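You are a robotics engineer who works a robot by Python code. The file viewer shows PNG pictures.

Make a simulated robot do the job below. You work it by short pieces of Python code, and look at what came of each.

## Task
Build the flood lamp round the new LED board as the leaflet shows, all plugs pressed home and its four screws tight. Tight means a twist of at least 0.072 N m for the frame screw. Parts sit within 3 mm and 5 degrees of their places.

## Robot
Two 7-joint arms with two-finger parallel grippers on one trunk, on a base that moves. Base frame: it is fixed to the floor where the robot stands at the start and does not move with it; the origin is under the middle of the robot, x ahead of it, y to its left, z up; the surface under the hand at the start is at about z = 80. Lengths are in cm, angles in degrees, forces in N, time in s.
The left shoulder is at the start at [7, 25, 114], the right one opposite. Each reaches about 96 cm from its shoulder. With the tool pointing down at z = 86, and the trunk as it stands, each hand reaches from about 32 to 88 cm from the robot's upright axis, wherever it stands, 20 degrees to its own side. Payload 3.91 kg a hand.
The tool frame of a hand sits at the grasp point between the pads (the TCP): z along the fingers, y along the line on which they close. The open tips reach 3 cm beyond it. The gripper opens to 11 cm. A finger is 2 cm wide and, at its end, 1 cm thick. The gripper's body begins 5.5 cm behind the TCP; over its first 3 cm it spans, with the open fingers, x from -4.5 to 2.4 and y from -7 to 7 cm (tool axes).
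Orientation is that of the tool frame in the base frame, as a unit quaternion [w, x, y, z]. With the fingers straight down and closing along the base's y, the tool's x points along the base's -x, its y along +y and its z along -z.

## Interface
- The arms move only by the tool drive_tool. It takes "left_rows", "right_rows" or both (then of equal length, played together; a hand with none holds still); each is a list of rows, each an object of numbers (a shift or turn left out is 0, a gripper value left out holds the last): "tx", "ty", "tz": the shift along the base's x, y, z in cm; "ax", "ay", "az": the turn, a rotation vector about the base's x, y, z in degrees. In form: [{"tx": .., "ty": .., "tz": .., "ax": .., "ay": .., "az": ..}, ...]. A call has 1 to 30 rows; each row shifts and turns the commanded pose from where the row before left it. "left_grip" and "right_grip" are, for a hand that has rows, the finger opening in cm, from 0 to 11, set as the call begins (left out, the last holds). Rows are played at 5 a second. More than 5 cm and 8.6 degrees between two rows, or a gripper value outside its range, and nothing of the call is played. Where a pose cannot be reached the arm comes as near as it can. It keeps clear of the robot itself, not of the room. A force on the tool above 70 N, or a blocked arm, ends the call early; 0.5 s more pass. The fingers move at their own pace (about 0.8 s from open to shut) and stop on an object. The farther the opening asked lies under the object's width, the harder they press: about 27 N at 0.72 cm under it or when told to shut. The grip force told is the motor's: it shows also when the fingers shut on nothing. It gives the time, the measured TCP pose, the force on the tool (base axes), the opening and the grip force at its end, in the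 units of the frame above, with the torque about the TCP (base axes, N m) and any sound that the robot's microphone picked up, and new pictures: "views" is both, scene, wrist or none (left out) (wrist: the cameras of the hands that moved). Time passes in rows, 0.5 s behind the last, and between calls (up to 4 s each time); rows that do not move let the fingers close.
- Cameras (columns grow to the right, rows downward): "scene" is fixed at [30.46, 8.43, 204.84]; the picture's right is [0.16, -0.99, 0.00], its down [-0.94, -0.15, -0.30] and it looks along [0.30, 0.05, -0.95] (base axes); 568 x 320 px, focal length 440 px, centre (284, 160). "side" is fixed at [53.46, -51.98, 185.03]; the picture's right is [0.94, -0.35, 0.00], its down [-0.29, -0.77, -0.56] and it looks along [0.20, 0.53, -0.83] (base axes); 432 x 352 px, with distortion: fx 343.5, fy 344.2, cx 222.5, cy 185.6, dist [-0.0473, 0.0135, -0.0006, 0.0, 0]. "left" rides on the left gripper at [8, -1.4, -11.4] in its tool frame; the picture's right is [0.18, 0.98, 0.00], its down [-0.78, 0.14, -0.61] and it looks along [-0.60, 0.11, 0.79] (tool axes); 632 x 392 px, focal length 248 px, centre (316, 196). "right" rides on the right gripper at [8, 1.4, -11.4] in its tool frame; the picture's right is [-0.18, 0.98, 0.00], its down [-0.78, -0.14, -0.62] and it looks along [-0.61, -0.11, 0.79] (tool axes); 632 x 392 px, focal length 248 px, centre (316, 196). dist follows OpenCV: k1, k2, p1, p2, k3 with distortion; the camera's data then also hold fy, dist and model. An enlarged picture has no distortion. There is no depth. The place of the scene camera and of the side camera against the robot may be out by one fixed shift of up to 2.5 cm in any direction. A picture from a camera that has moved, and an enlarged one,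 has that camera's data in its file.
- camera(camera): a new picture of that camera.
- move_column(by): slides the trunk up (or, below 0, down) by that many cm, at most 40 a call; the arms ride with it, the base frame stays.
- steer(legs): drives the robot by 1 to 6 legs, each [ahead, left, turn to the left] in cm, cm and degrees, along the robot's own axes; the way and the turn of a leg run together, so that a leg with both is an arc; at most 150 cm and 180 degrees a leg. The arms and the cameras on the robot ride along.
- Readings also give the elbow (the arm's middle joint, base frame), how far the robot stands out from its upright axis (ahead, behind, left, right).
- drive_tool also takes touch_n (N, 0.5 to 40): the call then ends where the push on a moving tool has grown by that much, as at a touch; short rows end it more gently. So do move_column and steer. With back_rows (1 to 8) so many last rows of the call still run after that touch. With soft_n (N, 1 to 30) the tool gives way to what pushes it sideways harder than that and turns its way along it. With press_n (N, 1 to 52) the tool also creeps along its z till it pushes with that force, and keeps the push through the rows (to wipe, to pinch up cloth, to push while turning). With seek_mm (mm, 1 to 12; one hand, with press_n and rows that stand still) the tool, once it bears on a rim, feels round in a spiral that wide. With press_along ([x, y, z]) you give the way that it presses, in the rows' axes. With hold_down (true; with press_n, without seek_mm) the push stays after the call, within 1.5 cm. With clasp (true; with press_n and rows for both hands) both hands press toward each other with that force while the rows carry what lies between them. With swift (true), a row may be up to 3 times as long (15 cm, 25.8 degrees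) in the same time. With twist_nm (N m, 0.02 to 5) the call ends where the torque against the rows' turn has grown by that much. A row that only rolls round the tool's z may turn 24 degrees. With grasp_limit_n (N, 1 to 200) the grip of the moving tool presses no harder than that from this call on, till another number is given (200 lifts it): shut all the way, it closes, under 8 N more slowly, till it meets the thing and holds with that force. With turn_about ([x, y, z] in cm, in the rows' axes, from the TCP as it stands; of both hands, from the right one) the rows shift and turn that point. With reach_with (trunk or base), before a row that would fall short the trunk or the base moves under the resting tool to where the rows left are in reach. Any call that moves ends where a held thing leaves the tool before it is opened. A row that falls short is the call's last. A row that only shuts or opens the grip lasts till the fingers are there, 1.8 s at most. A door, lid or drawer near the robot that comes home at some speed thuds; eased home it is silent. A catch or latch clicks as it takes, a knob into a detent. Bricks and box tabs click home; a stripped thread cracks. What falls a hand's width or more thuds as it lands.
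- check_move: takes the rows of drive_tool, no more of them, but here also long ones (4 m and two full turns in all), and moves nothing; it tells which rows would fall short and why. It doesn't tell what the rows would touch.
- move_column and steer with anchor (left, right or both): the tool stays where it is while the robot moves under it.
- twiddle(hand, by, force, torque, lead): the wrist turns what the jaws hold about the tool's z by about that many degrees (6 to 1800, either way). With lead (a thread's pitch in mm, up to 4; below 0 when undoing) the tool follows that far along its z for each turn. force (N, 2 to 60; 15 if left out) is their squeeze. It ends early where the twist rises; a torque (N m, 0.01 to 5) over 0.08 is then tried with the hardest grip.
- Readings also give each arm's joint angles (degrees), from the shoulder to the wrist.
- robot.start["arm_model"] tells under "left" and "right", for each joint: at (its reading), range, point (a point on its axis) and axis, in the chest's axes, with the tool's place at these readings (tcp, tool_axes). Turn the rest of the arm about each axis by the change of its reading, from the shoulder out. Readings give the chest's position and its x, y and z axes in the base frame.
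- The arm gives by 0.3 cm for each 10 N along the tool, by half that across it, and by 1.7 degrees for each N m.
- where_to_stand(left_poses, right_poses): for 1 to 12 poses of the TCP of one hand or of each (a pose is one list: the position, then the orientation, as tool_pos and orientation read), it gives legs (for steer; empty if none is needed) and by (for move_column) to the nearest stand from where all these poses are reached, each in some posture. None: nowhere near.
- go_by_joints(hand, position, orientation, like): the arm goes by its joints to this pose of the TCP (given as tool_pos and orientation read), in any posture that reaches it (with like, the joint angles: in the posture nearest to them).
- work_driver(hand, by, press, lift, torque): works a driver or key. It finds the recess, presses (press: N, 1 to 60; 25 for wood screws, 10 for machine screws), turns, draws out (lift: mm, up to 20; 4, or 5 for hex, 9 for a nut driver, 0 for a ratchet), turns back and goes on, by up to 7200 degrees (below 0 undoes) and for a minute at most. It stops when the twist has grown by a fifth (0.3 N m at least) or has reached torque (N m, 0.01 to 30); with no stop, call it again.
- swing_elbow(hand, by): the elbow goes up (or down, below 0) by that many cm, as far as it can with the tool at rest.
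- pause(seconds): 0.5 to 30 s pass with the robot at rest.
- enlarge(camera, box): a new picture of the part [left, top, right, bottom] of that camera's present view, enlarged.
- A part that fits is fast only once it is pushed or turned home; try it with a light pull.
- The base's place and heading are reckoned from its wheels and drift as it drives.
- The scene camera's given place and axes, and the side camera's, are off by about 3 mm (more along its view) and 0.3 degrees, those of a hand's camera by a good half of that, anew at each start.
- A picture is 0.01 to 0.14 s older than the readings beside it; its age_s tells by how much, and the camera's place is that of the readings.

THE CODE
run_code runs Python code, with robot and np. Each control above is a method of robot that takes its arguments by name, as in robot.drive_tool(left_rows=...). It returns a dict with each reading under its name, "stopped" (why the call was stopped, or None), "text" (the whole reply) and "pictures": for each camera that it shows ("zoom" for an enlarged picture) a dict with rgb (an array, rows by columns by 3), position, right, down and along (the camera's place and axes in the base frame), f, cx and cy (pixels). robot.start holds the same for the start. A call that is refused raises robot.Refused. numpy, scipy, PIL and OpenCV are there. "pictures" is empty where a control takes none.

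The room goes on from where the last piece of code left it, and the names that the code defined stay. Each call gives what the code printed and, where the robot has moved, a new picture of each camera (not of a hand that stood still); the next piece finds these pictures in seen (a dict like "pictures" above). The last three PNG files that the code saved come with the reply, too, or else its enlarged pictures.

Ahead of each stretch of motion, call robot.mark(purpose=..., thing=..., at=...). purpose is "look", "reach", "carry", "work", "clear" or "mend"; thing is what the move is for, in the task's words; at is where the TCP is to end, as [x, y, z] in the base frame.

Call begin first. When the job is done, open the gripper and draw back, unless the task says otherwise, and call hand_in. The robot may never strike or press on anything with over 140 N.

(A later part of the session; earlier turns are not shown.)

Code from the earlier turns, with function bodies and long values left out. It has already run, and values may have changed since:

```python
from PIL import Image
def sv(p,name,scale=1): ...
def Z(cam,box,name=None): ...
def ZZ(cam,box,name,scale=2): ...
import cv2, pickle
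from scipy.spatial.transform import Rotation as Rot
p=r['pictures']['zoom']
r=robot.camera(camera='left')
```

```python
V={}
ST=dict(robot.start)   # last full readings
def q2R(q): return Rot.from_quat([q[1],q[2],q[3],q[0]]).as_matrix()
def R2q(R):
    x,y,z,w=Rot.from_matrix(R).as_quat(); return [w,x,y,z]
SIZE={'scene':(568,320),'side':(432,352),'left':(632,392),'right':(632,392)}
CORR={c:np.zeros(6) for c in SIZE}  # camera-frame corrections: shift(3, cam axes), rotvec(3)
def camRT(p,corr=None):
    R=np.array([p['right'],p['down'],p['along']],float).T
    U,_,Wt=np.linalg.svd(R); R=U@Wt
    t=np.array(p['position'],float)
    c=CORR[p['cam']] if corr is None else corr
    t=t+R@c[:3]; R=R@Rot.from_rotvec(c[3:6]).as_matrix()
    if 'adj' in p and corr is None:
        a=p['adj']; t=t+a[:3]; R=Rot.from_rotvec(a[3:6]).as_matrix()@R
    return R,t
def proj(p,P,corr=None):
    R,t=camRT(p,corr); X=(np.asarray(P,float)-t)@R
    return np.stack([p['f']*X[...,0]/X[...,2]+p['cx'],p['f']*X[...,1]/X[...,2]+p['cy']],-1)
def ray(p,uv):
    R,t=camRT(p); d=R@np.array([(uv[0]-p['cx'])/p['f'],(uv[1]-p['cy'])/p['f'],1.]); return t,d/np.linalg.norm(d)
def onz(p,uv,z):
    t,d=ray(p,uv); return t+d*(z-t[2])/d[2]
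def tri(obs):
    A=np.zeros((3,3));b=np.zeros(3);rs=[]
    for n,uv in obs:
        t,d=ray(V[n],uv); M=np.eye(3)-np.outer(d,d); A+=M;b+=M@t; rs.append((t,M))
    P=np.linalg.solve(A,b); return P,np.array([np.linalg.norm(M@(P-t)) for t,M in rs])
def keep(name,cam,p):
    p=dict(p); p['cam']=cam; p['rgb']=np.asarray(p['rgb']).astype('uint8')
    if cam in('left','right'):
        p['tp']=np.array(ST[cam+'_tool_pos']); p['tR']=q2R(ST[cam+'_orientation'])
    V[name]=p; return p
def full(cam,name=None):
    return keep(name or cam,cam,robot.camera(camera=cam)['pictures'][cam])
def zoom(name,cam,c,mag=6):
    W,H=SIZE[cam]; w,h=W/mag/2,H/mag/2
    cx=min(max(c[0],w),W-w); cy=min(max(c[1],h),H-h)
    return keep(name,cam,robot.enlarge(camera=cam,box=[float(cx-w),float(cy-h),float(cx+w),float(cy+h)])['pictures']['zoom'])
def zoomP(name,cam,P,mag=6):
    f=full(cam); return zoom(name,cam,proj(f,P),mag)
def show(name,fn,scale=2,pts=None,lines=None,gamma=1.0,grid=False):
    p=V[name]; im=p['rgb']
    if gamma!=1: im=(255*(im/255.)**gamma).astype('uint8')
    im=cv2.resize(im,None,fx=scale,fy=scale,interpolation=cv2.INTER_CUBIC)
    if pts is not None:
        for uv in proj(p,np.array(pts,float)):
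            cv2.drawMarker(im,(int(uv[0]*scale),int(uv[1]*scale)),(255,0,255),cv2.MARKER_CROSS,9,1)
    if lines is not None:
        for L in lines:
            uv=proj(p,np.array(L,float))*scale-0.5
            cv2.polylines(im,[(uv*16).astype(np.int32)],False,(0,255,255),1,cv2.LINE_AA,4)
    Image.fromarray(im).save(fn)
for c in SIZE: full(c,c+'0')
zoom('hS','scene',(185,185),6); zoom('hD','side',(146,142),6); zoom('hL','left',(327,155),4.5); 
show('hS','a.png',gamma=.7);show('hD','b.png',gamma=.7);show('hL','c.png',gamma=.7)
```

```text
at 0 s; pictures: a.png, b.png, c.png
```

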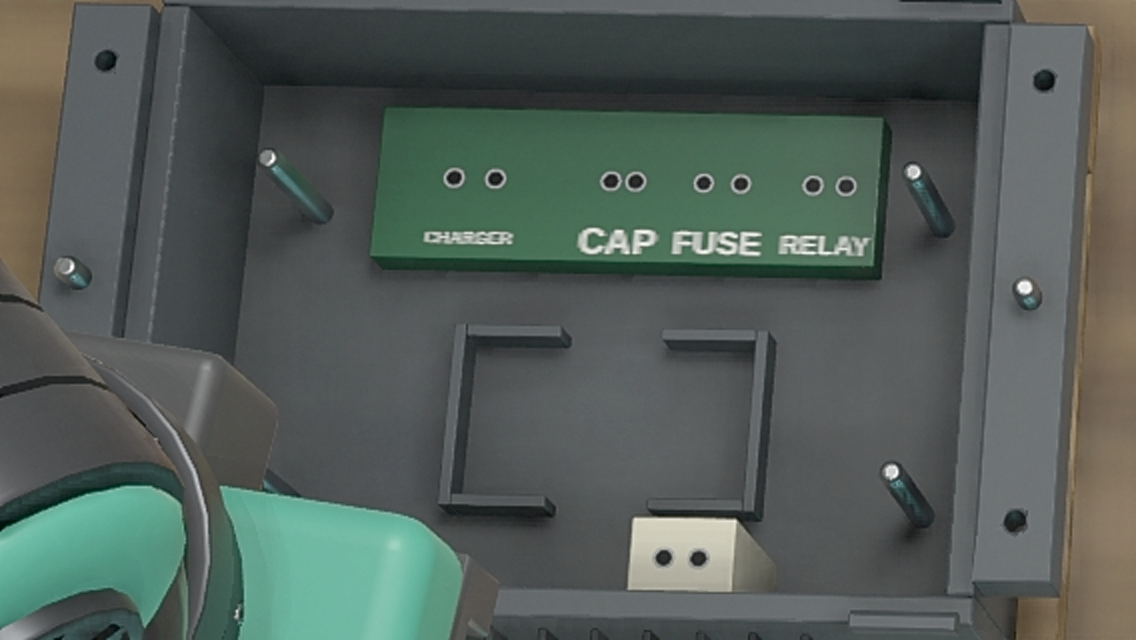

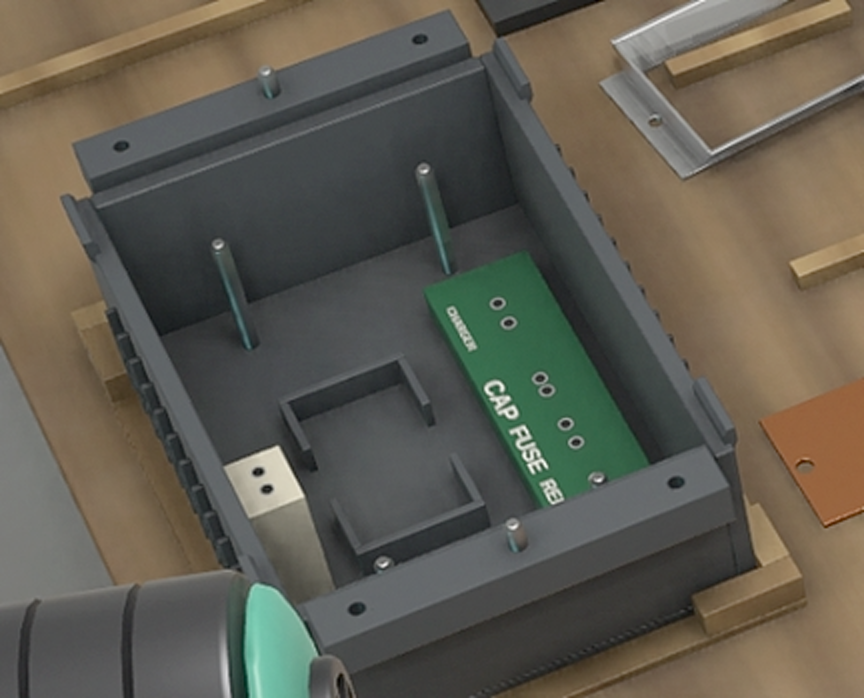

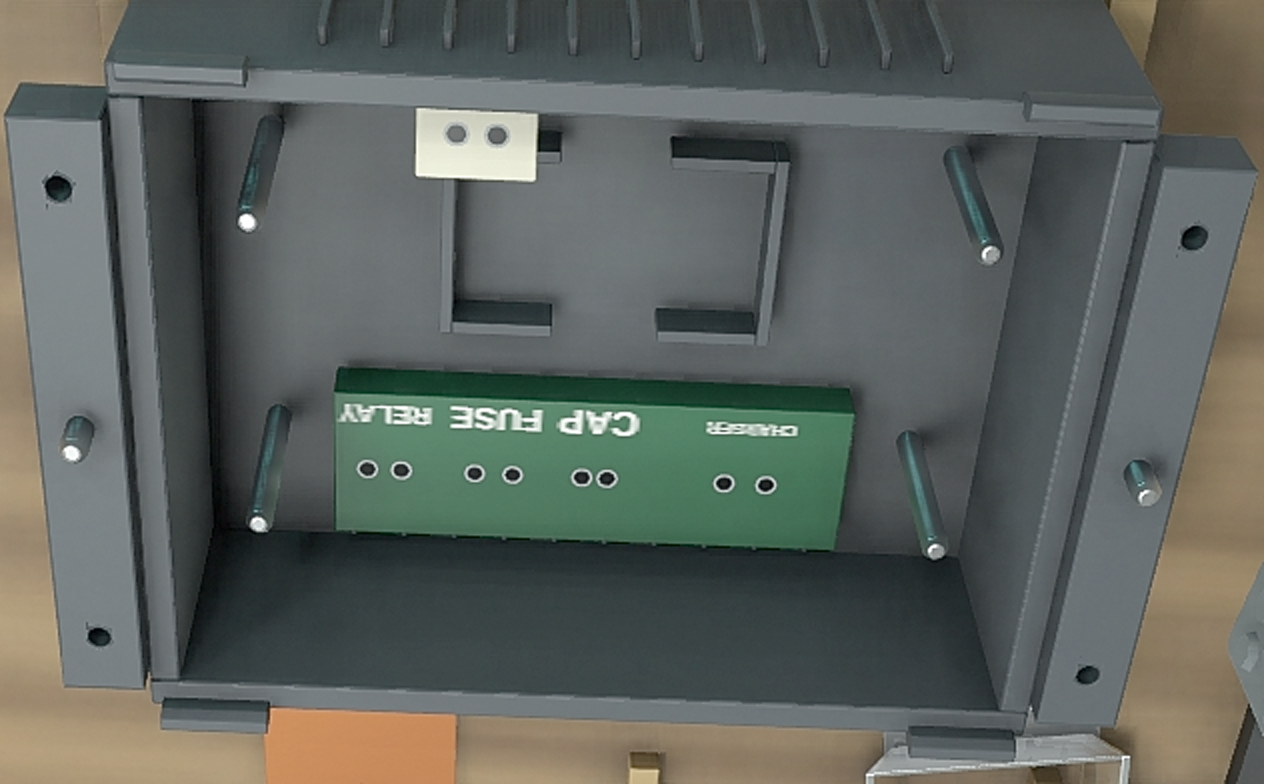

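```python
OBS={}
def refine(view,uv,r,sign=-1):
    # centroid of dark (sign=-1) or bright blob of radius about r (native px)
    g=V[view]['rgb'].astype(float).mean(2)*sign
    u,v=uv
    for it in range(4):
        R=int(np.ceil(r*1.5))+1
        x0,y0=int(u)-R,int(v)-R
        if x0<0 or y0<0 or x0+2*R+1>g.shape[1] or y0+2*R+1>g.shape[0]: return np.array(uv)
        w=g[y0:y0+2*R+1,x0:x0+2*R+1]; yy,xx=np.mgrid[y0:y0+2*R+1,x0:x0+2*R+1]+0.5
        d=np.hypot(xx-u,yy-v); m=d<1.3*r
        hi=np.percentile(w[d<0.7*r+0.5],60); lo=np.percentile(w[(d>0.9*r)&(d<1.5*r+.5)],40)
        if hi<=lo: return np.array(uv)
        ww=np.clip((w-(lo+0.3*(hi-lo)))/(0.4*(hi-lo)),0,1)*m
        u,v=(ww*xx).sum()/ww.sum(),(ww*yy).sum()/ww.sum()
    return np.array([u,v])
def add(view,d,scale=2,r=None,sign=-1):
    for k,uv in d.items():
        uv=np.array(uv,float)/scale
        if r:
            u2=refine(view,uv,r/scale,sign)
            if np.linalg.norm(u2-uv)*scale>3: print('moved',view,k,uv*scale,u2*scale)
            uv=u2
        OBS.setdefault(k,{})[view]=uv
add('hS',dict(ch1=(454,177),ch2=(495,178),cap1=(611,181),cap2=(636,181),fu1=(703,183),fu2=(741,184),re1=(813,185),re2=(846,186),so1=(663,557),so2=(698,558)),r=8)
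add('hS',dict(sFL=(105,60),sFR=(1044,80),sNR=(1015,520)),r=11)
add('hS',dict(tFL=(267,158),tFR=(913,172),tNR=(891,471),pL=(64,266),pR=(1024,287)),r=7,sign=1)
add('hD',dict(ch1=(497,303),ch2=(508,323),cap1=(540,378),cap2=(547,390),fu1=(565,424),fu2=(575,442),so1=(258,471),so2=(266,489)),r=5)
add('hD',dict(sFL=(419,39),sNL=(121,146),sFR=(675,482),sNR=(357,609)),r=7)
add('hD',dict(tFL=(423,169),tNL=(218,244),tFR=(598,477),tNR=(383,562),pL=(265,71),pR=(513,524)))
add('hL',dict(ch1=(765,485),ch2=(724,483),cap1=(606,478),cap2=(581,477),fu1=(512,475),fu2=(474,473),re1=(401,470),re2=(367,468),so1=(497,135),so2=(456,133)),r=8)
add('hL',dict(sFL=(1087,675),sNL=(1194,237),sFR=(98,636),sNR=(58,187)),r=12)
add('hL',dict(tFL=(936,550),tNL=(990,254),tFR=(259,523),tNR=(247,222),pL=(1147,495),pR=(71,452)),r=8,sign=1)
for k,o in OBS.items():
    P,e=tri(list(o.items())); print(k,P,e)
zoom('gS','scene',(318,190),6); zoom('gD','side',(190,228),5); zoom('gR','right',(415,118),4)
show('gS','a.png');show('gD','b.png');show('gR','c.png')
```

```text
moved hL pL [1147.  495.] [1147.763  497.999]
ch1 [59.297 44.471 83.257] [0.098 0.019 0.094]
ch2 [59.429 43.502 83.21 ] [0.108 0.039 0.083]
cap1 [59.806 40.786 83.159] [0.102 0.033 0.082]
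cap2 [59.897 40.204 83.147] [0.094 0.032 0.071]
fu1 [60.116 38.603 83.139] [0.087 0.035 0.061]
fu2 [60.238 37.718 83.137] [0.084 0.04  0.051]
re1 [60.58  36.05  82.894] [0.069 0.069]
re2 [60.675 35.258 82.942] [0.052 0.052]
so1 [50.409 36.618 87.059] [0.068 0.079 0.032]
so2 [50.518 35.842 87.049] [0.067 0.08  0.031]
sFL [59.358 51.21  89.093] [0.16  0.046 0.176]
sFR [62.316 30.015 88.855] [0.09  0.039 0.078]
sNR [52.127 28.631 88.908] [0.052 0.07  0.025]
tFL [58.218 47.766 86.807] [0.145 0.053 0.119]
tFR [60.291 33.004 86.632] [0.076 0.032 0.057]
tNR [53.242 32.04  86.656] [0.055 0.056 0.004]
pL [54.264 50.491 90.147] [0.187 0.076 0.156]
pR [57.218 29.315 89.879] [0.075 0.037 0.046]
sNL [49.133 49.558 89.372] [0.013 0.013]
tNL [51.142 46.646 86.974] [0.018 0.018]
at 0 s; pictures: a.png, b.png, c.png
```

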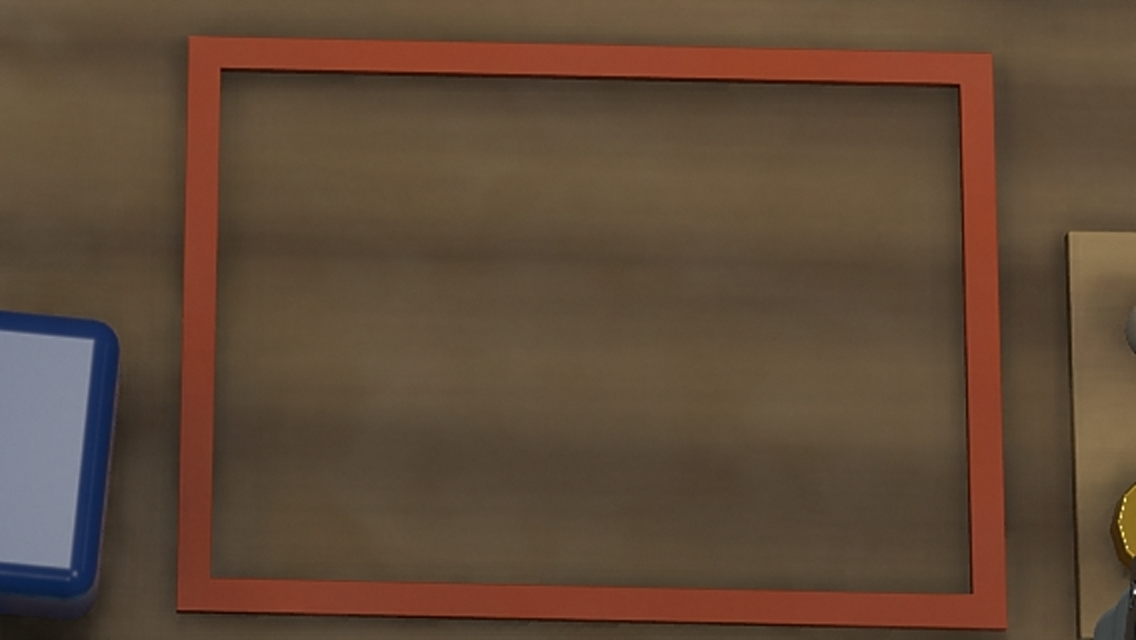

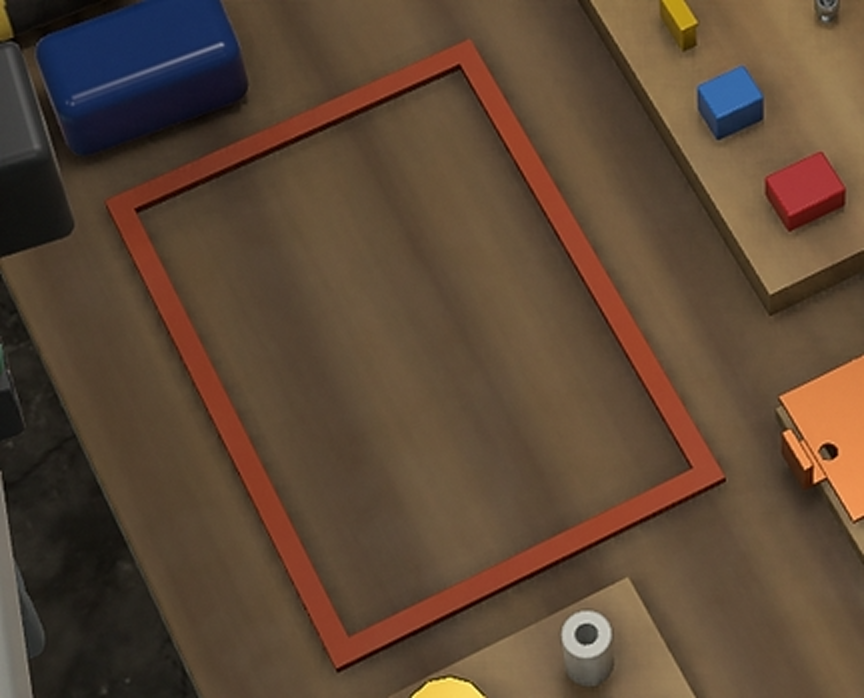

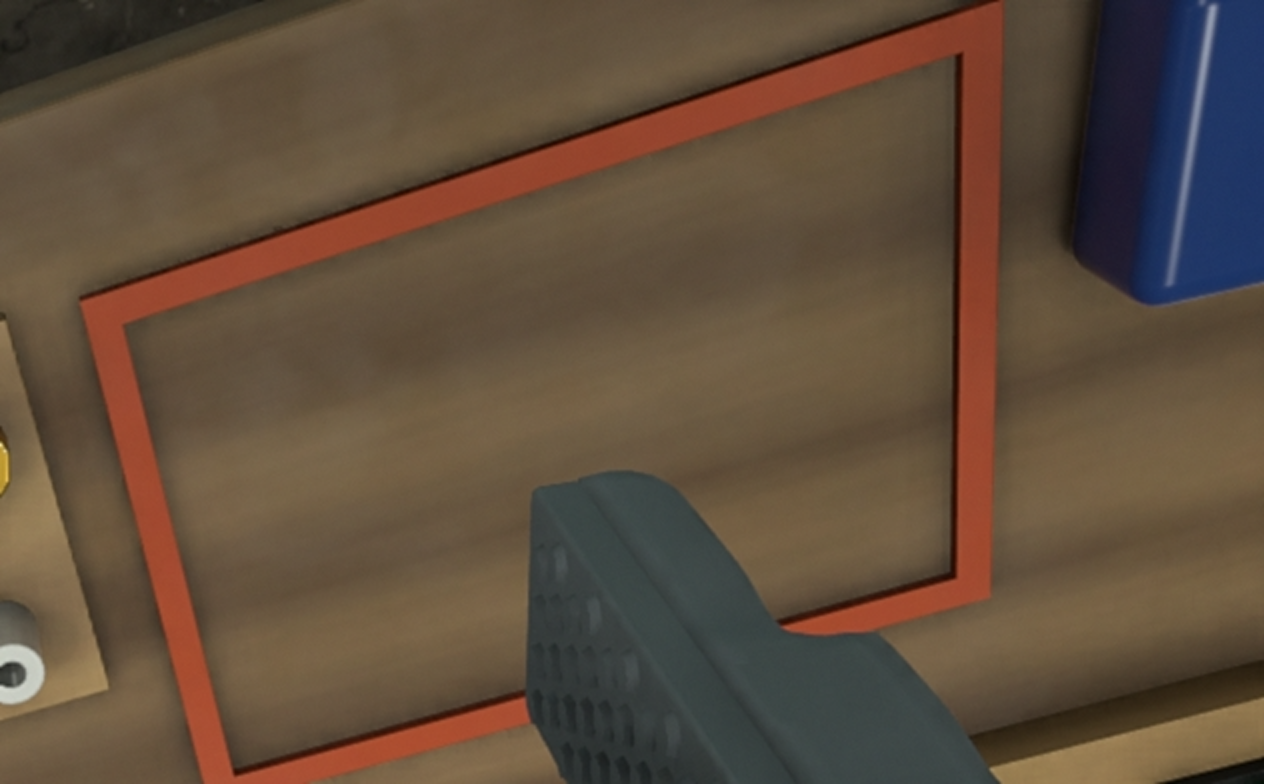

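```python
add('gS',dict(gFL=(190,37),gFR=(992,54),gNL=(177,609),gNR=(1007,627),giFL=(221,68),giFR=(960,84),giNL=(210,578),giNR=(973,594)))
add('gD',dict(gFL=(471,39),gFR=(725,478),gNL=(107,203),gNR=(338,664),giFL=(462,64),giFR=(692,466),giNL=(135,208),giNR=(345,636)))
add('gR',dict(gFL=(991,598),gNL=(1002,3),gNR=(81,300),giFL=(956,578),giNL=(963,54),giNR=(124,323),giFR=(234,776)))
zoom('kS','scene',(298,128),6); zoom('kD','side',(230,192),6); zoom('kR','right',(440,180),4)
show('kS','a.png');show('kD','b.png',2.5);show('kR','c.png')
```

```text
at 0 s; pictures: a.png, b.png, c.png
```

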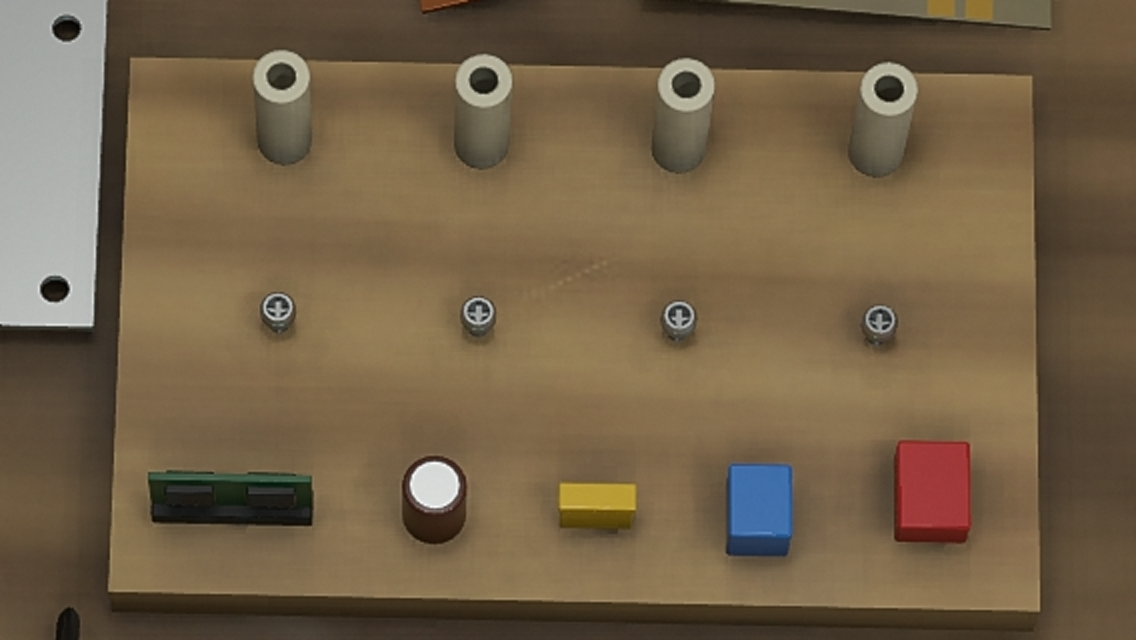

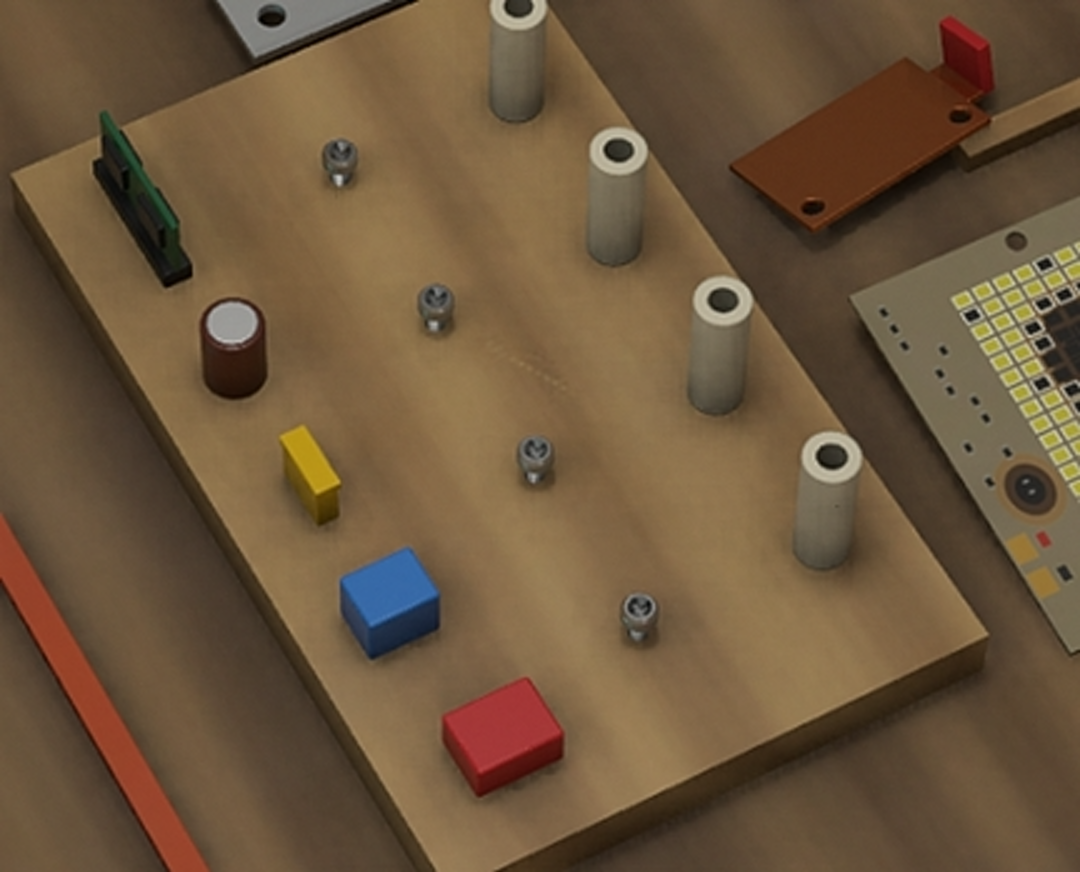

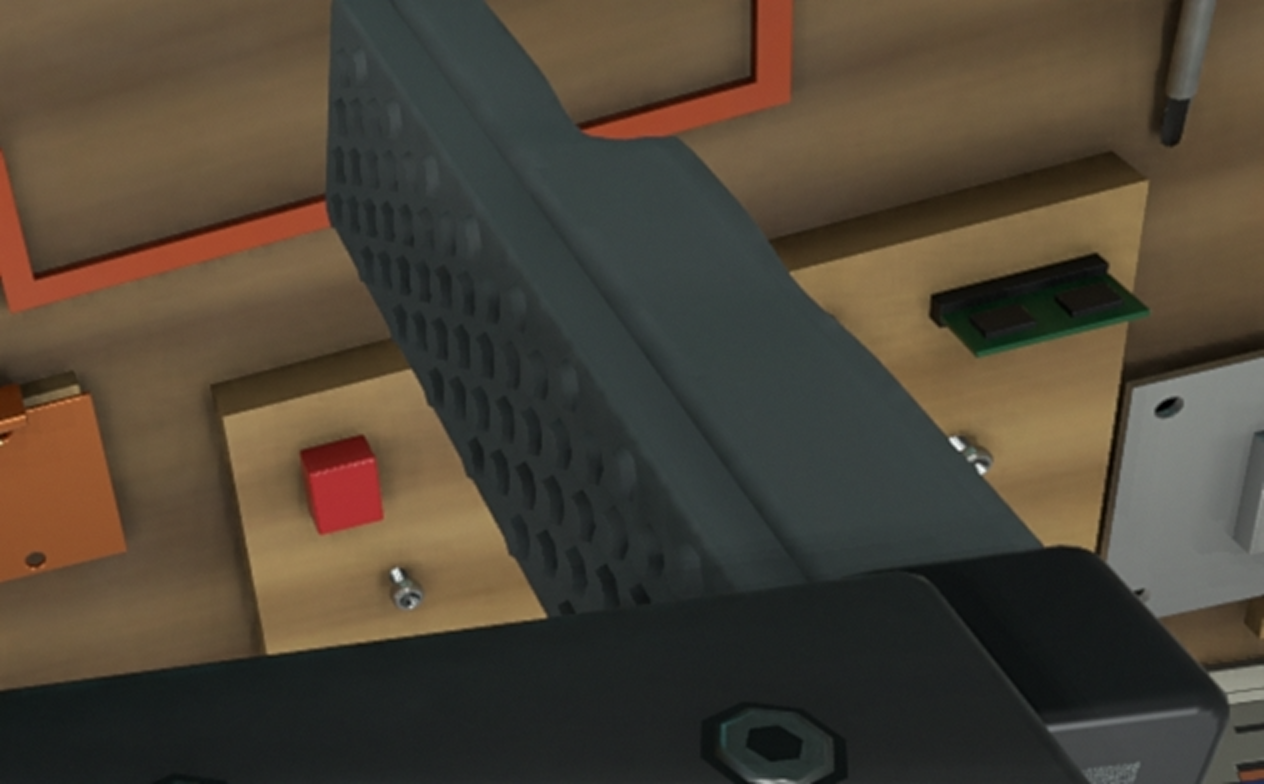

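```python
zoom('lS','scene',(85,180),6); zoom('lD','side',(122,98),6); zoom('lL','left',(475,155),6)
show('lS','a.png');show('lD','b.png',2.5);show('lL','c.png')
```

```text
at 0 s; pictures: a.png, b.png, c.png
```

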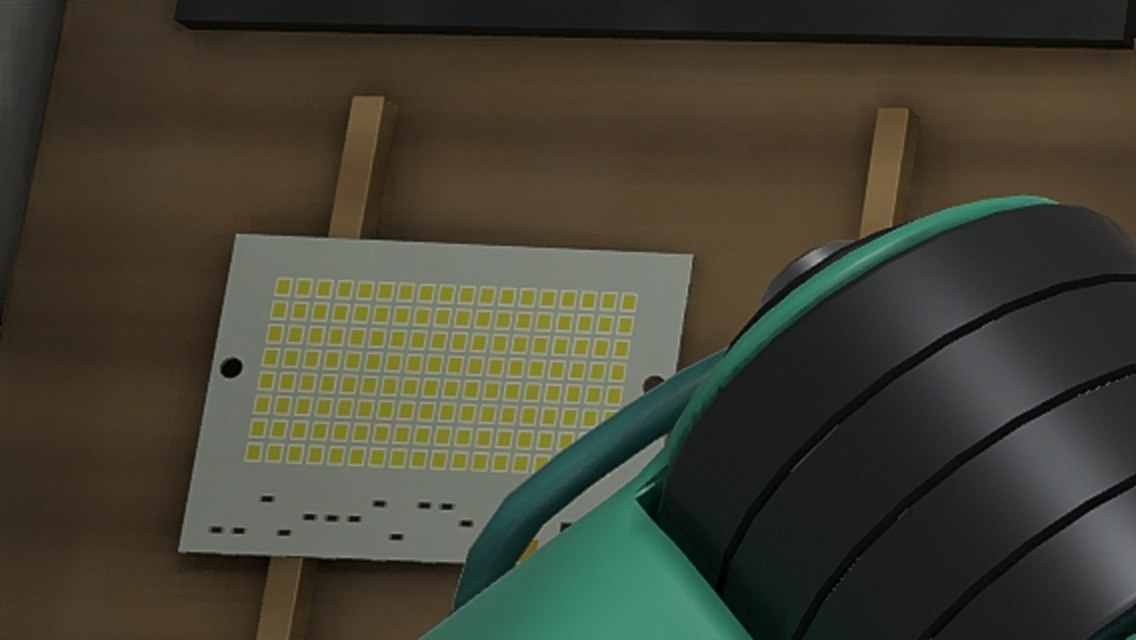

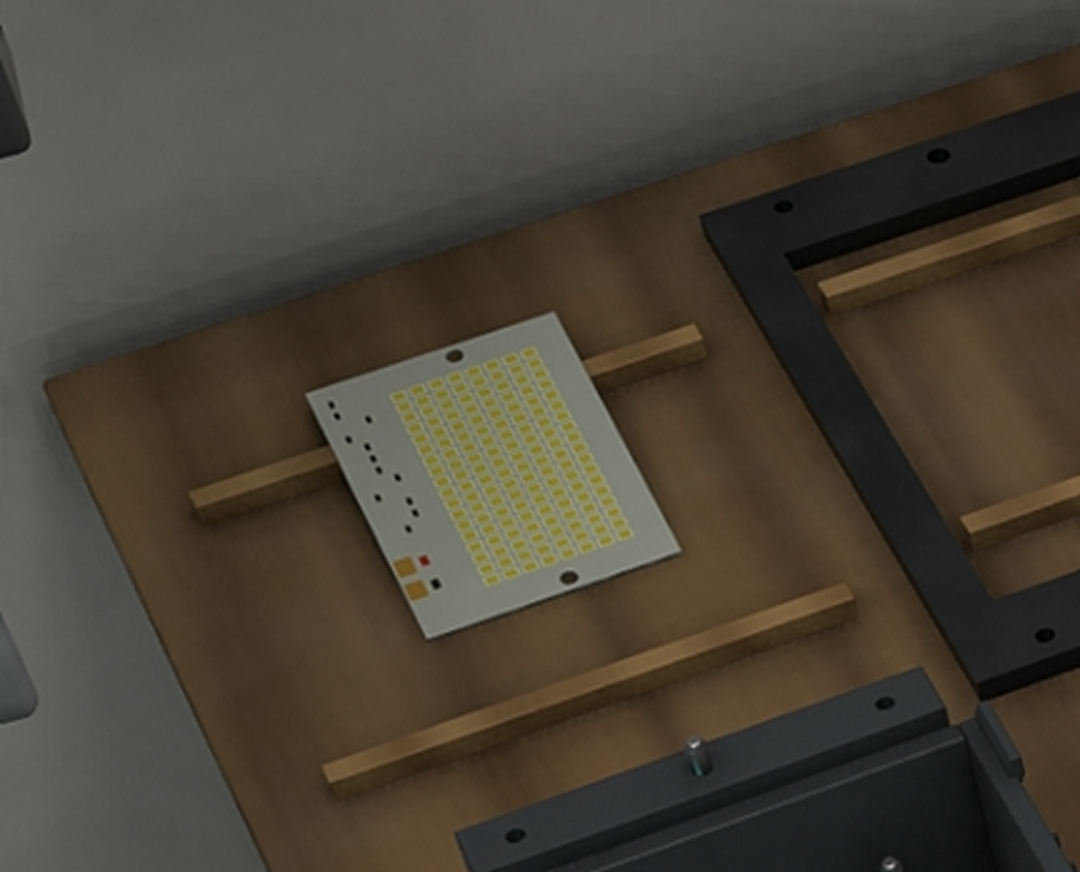

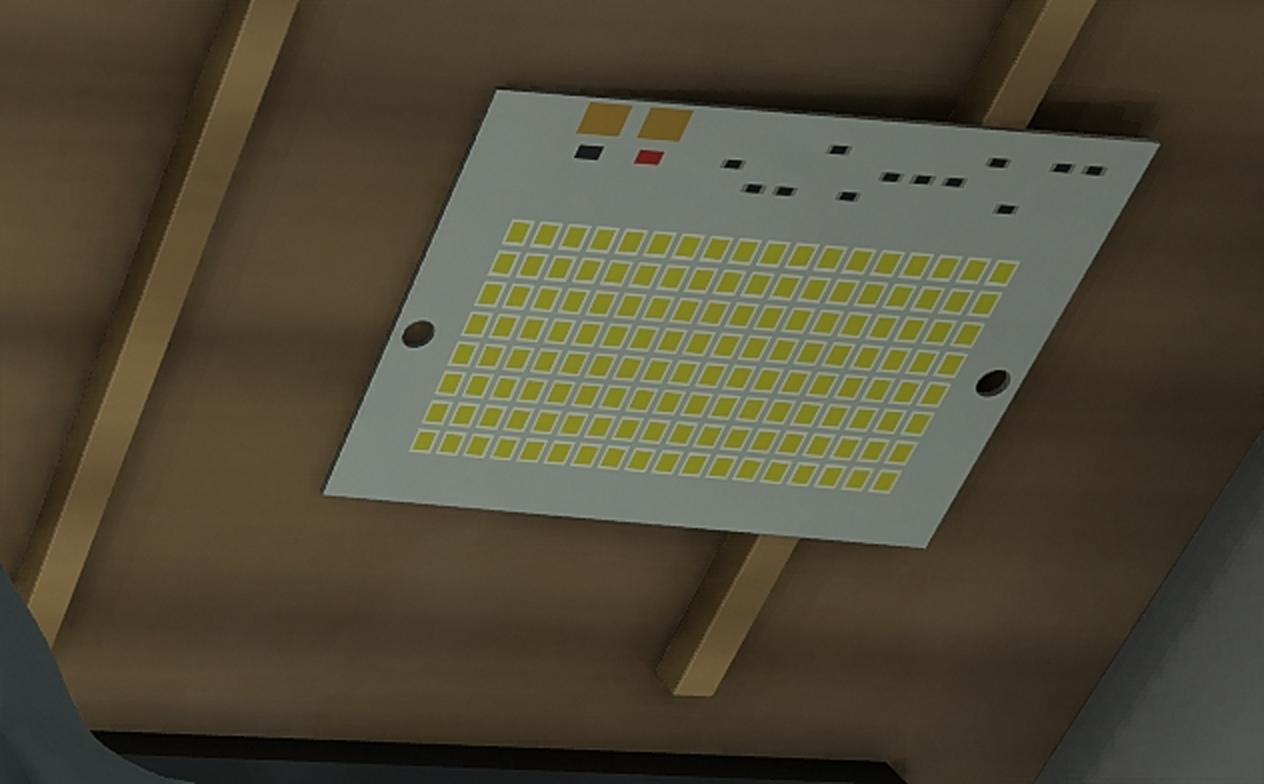

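```python
add('kS',dict(sp1=(281,76),sp2=(483,80),sp3=(686,84),sp4=(889,88),hpNR=(55,289),hpFR=(66,27)),r=14)
add('kS',dict(sc1=(278,309),sc2=(479,313),sc3=(679,317),sc4=(880,321),capT=(434,484),kNL=(109,592),kNR=(1040,610),kFR=(1032,76),
  chTL=(149,476),chTR=(312,479),fuFL=(560,484),fuFR=(636,485),fuNL=(559,510),fuNR=(636,511),reFL=(728,464),reFR=(792,465),reNL=(727,538),reNR=(792,539),
  plFL=(897,441),plFR=(969,442),plNL=(898,527),plNR=(970,528)))
add('kD',dict(sp2=(618,150),sp3=(722,300),sp4=(831,456),hpNR=(271,16)),2.5,r=14)
add('kD',dict(sp1=(518,6),sc1=(340,151),sc2=(436,297),sc3=(536,448),sc4=(640,606),capT=(232,321),kNL=(10,176),kFR=(988,635),
  chTL=(103,114),chTR=(176,225),fuFL=(303,426),fuFR=(340,484),fuNL=(279,437),fuNR=(316,495),reFL=(408,548),reFR=(440,597),reNL=(340,579),reNR=(371,628),
  plFL=(527,678),plFR=(564,734),plNL=(442,718),plNR=(478,774)),2.5)
add('kR',dict(sc4=(408,598),kNL=(1147,182),kNR=(221,417),chTL=(1146,310),chTR=(977,354),hpNR=(1168,407),plFL=(383,519),plFR=(320,534),plNL=(374,459),plNR=(310,475),gFR=(13,310),giFR=(33,276),gFL=(790,101),giFL=(757,81)))
add('lS',dict(ledHL=(231,368)),r=11); add('lS',dict(ledFL=(236,234),ledFR=(694,254),ledNL=(178,551),frNL=(174,18),r1F=(368,96),r2F=(894,108)))
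add('lD',dict(ledHL=(455,356),ledHR=(569,577),frhNL=(783,207),frhML=(938,156),frhNR=(1044,635)),2.5,r=8); add('lD',dict(ledFL=(554,311),ledFR=(681,549),ledNL=(305,394),ledNR=(428,638),frNL=(700,215),r1F=(698,332),r2F=(849,591),tabNL=(43,384)),2.5)
add('lL',dict(ledHL=(993,382),ledHR=(418,334)),r=15); add('lL',dict(ledFL=(926,548),ledFR=(323,495),ledNL=(1160,143),ledNR=(497,90),r1F=(693,695)))
zoom('fS','scene',(97,132),5.5); zoom('fD','side',(158,93),6); zoom('wS','scene',(88,72),5); zoom('wD','side',(192,74),6)
show('fS','a.png',gamma=.7);show('fD','b.png',2.5,gamma=.7)
```

```text
at 0 s; pictures: a.png, b.png
```

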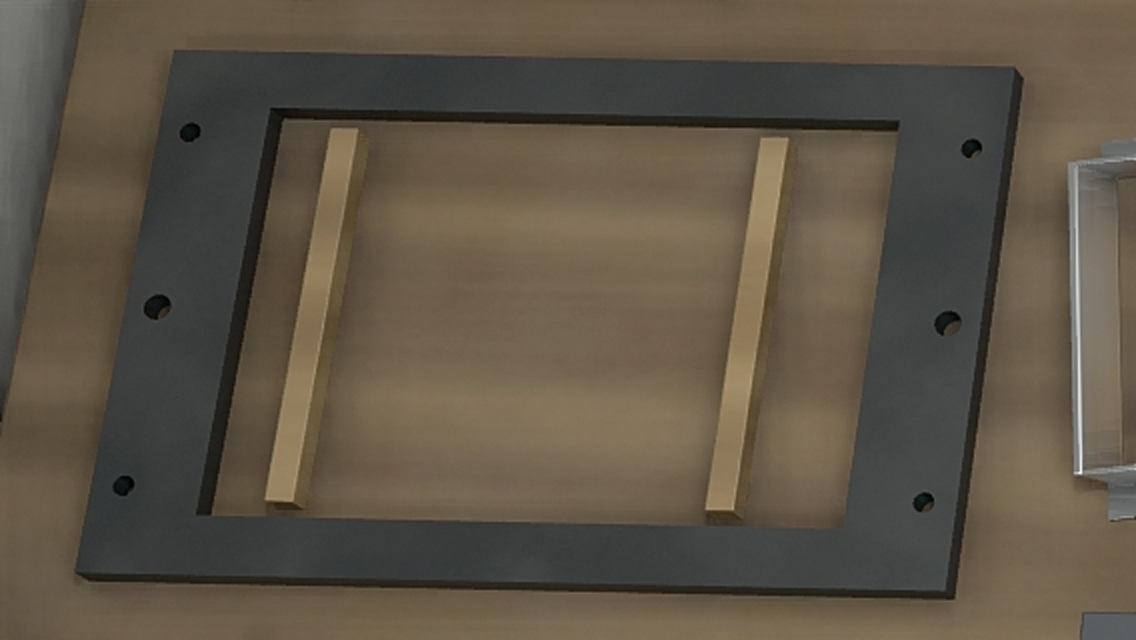

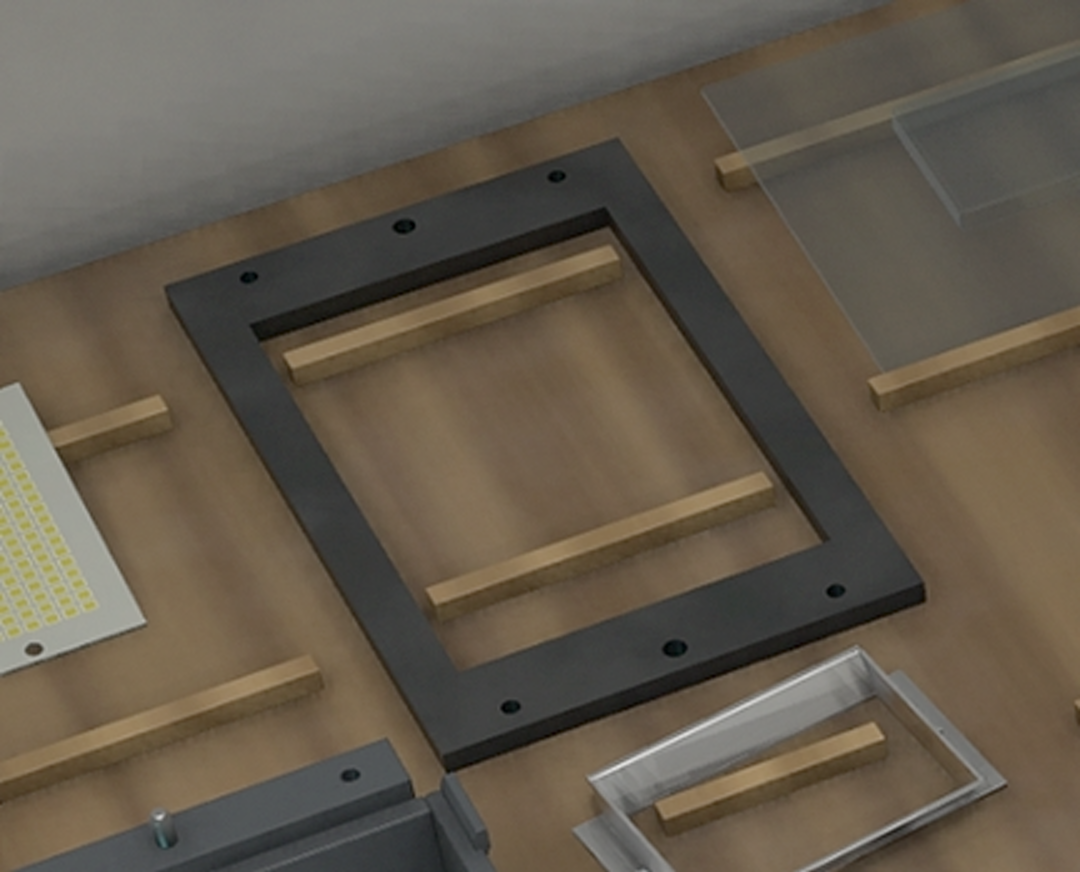

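```python
def showc(name,fn,scale=2,lo=30,hi=130,**k):
    p=dict(V[name]); p['rgb']=np.clip((p['rgb'].astype(float)-lo)*255/(hi-lo),0,255).astype('uint8'); V['_t']=p; show('_t',fn,scale,**k)
showc('wS','a.png',2,20,120); showc('wD','b.png',2.5,20,120)
```

```text
at 0 s; pictures: a.png, b.png
```

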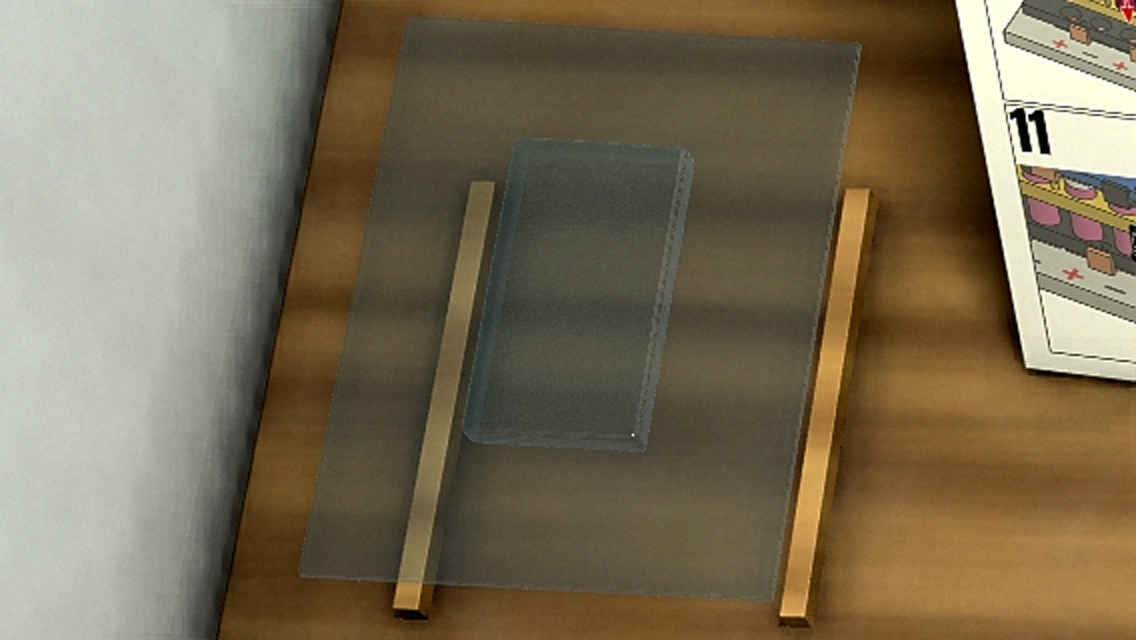

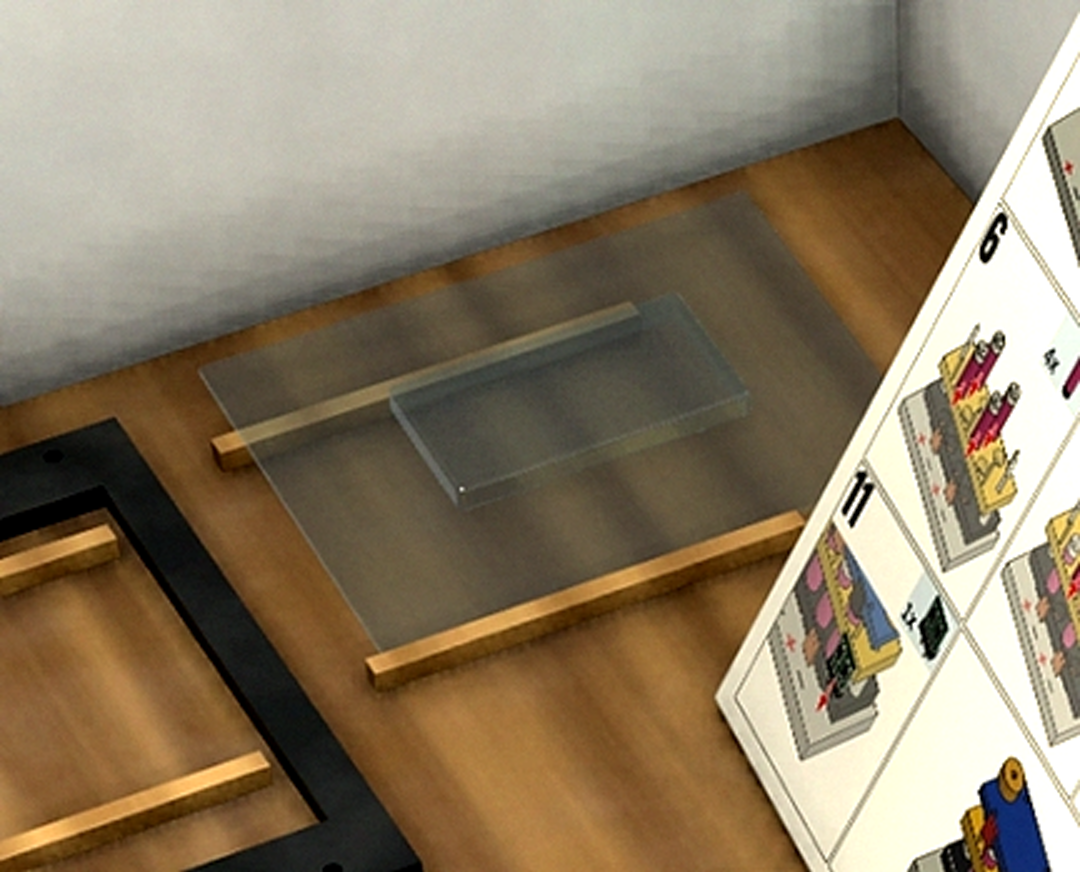

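```python
zoom('rS','scene',(165,130),6); zoom('rD','side',(178,118),6); zoom('pS','scene',(230,118),6); zoom('pD','side',(212,148),6)
show('rS','a.png');show('rD','b.png',2.5)
```

```text
at 0 s; pictures: a.png, b.png
```

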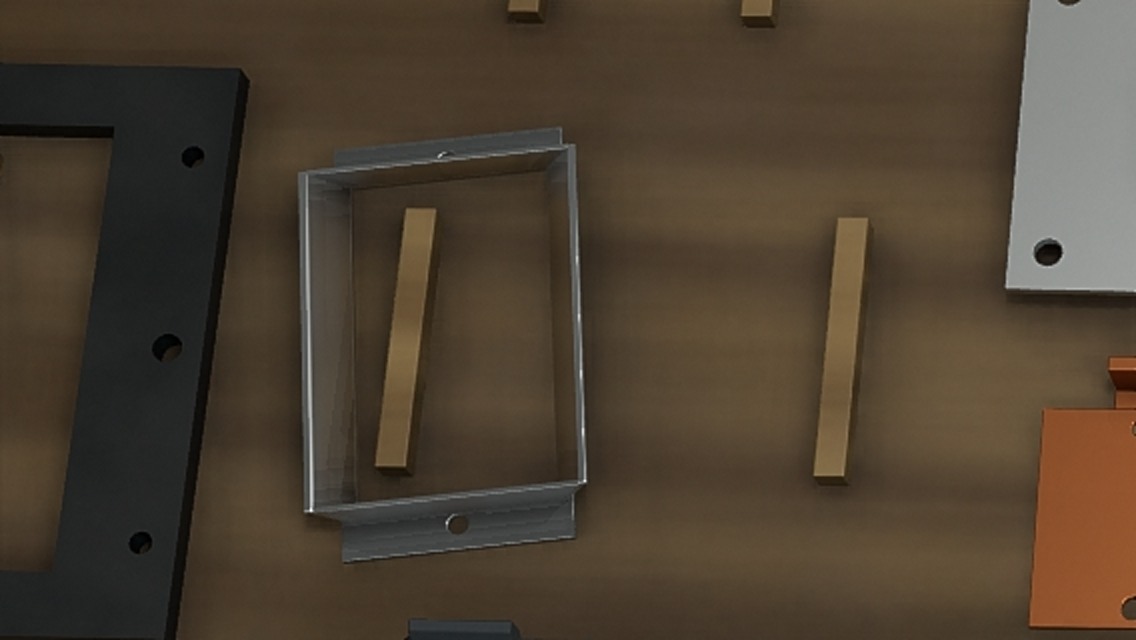

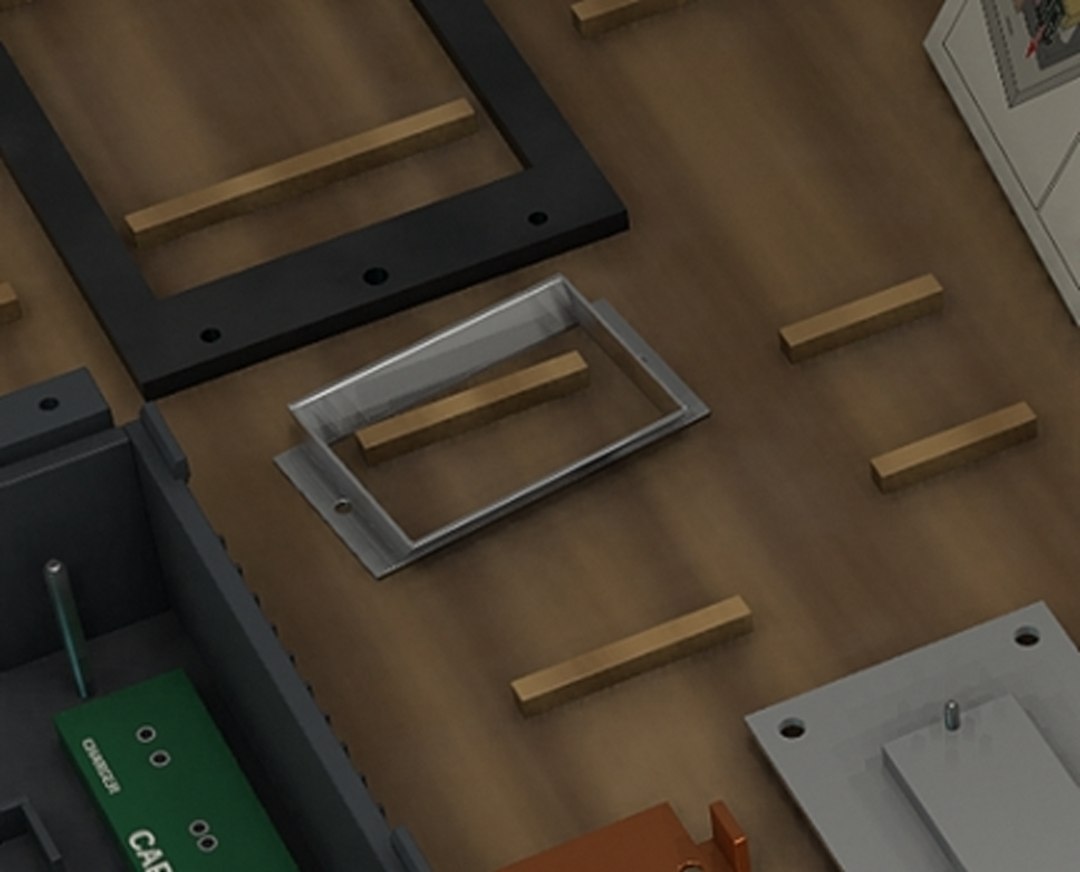

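```python
show('pS','a.png');show('pD','b.png',2.5)
```

```text
at 0 s; pictures: a.png, b.png
```

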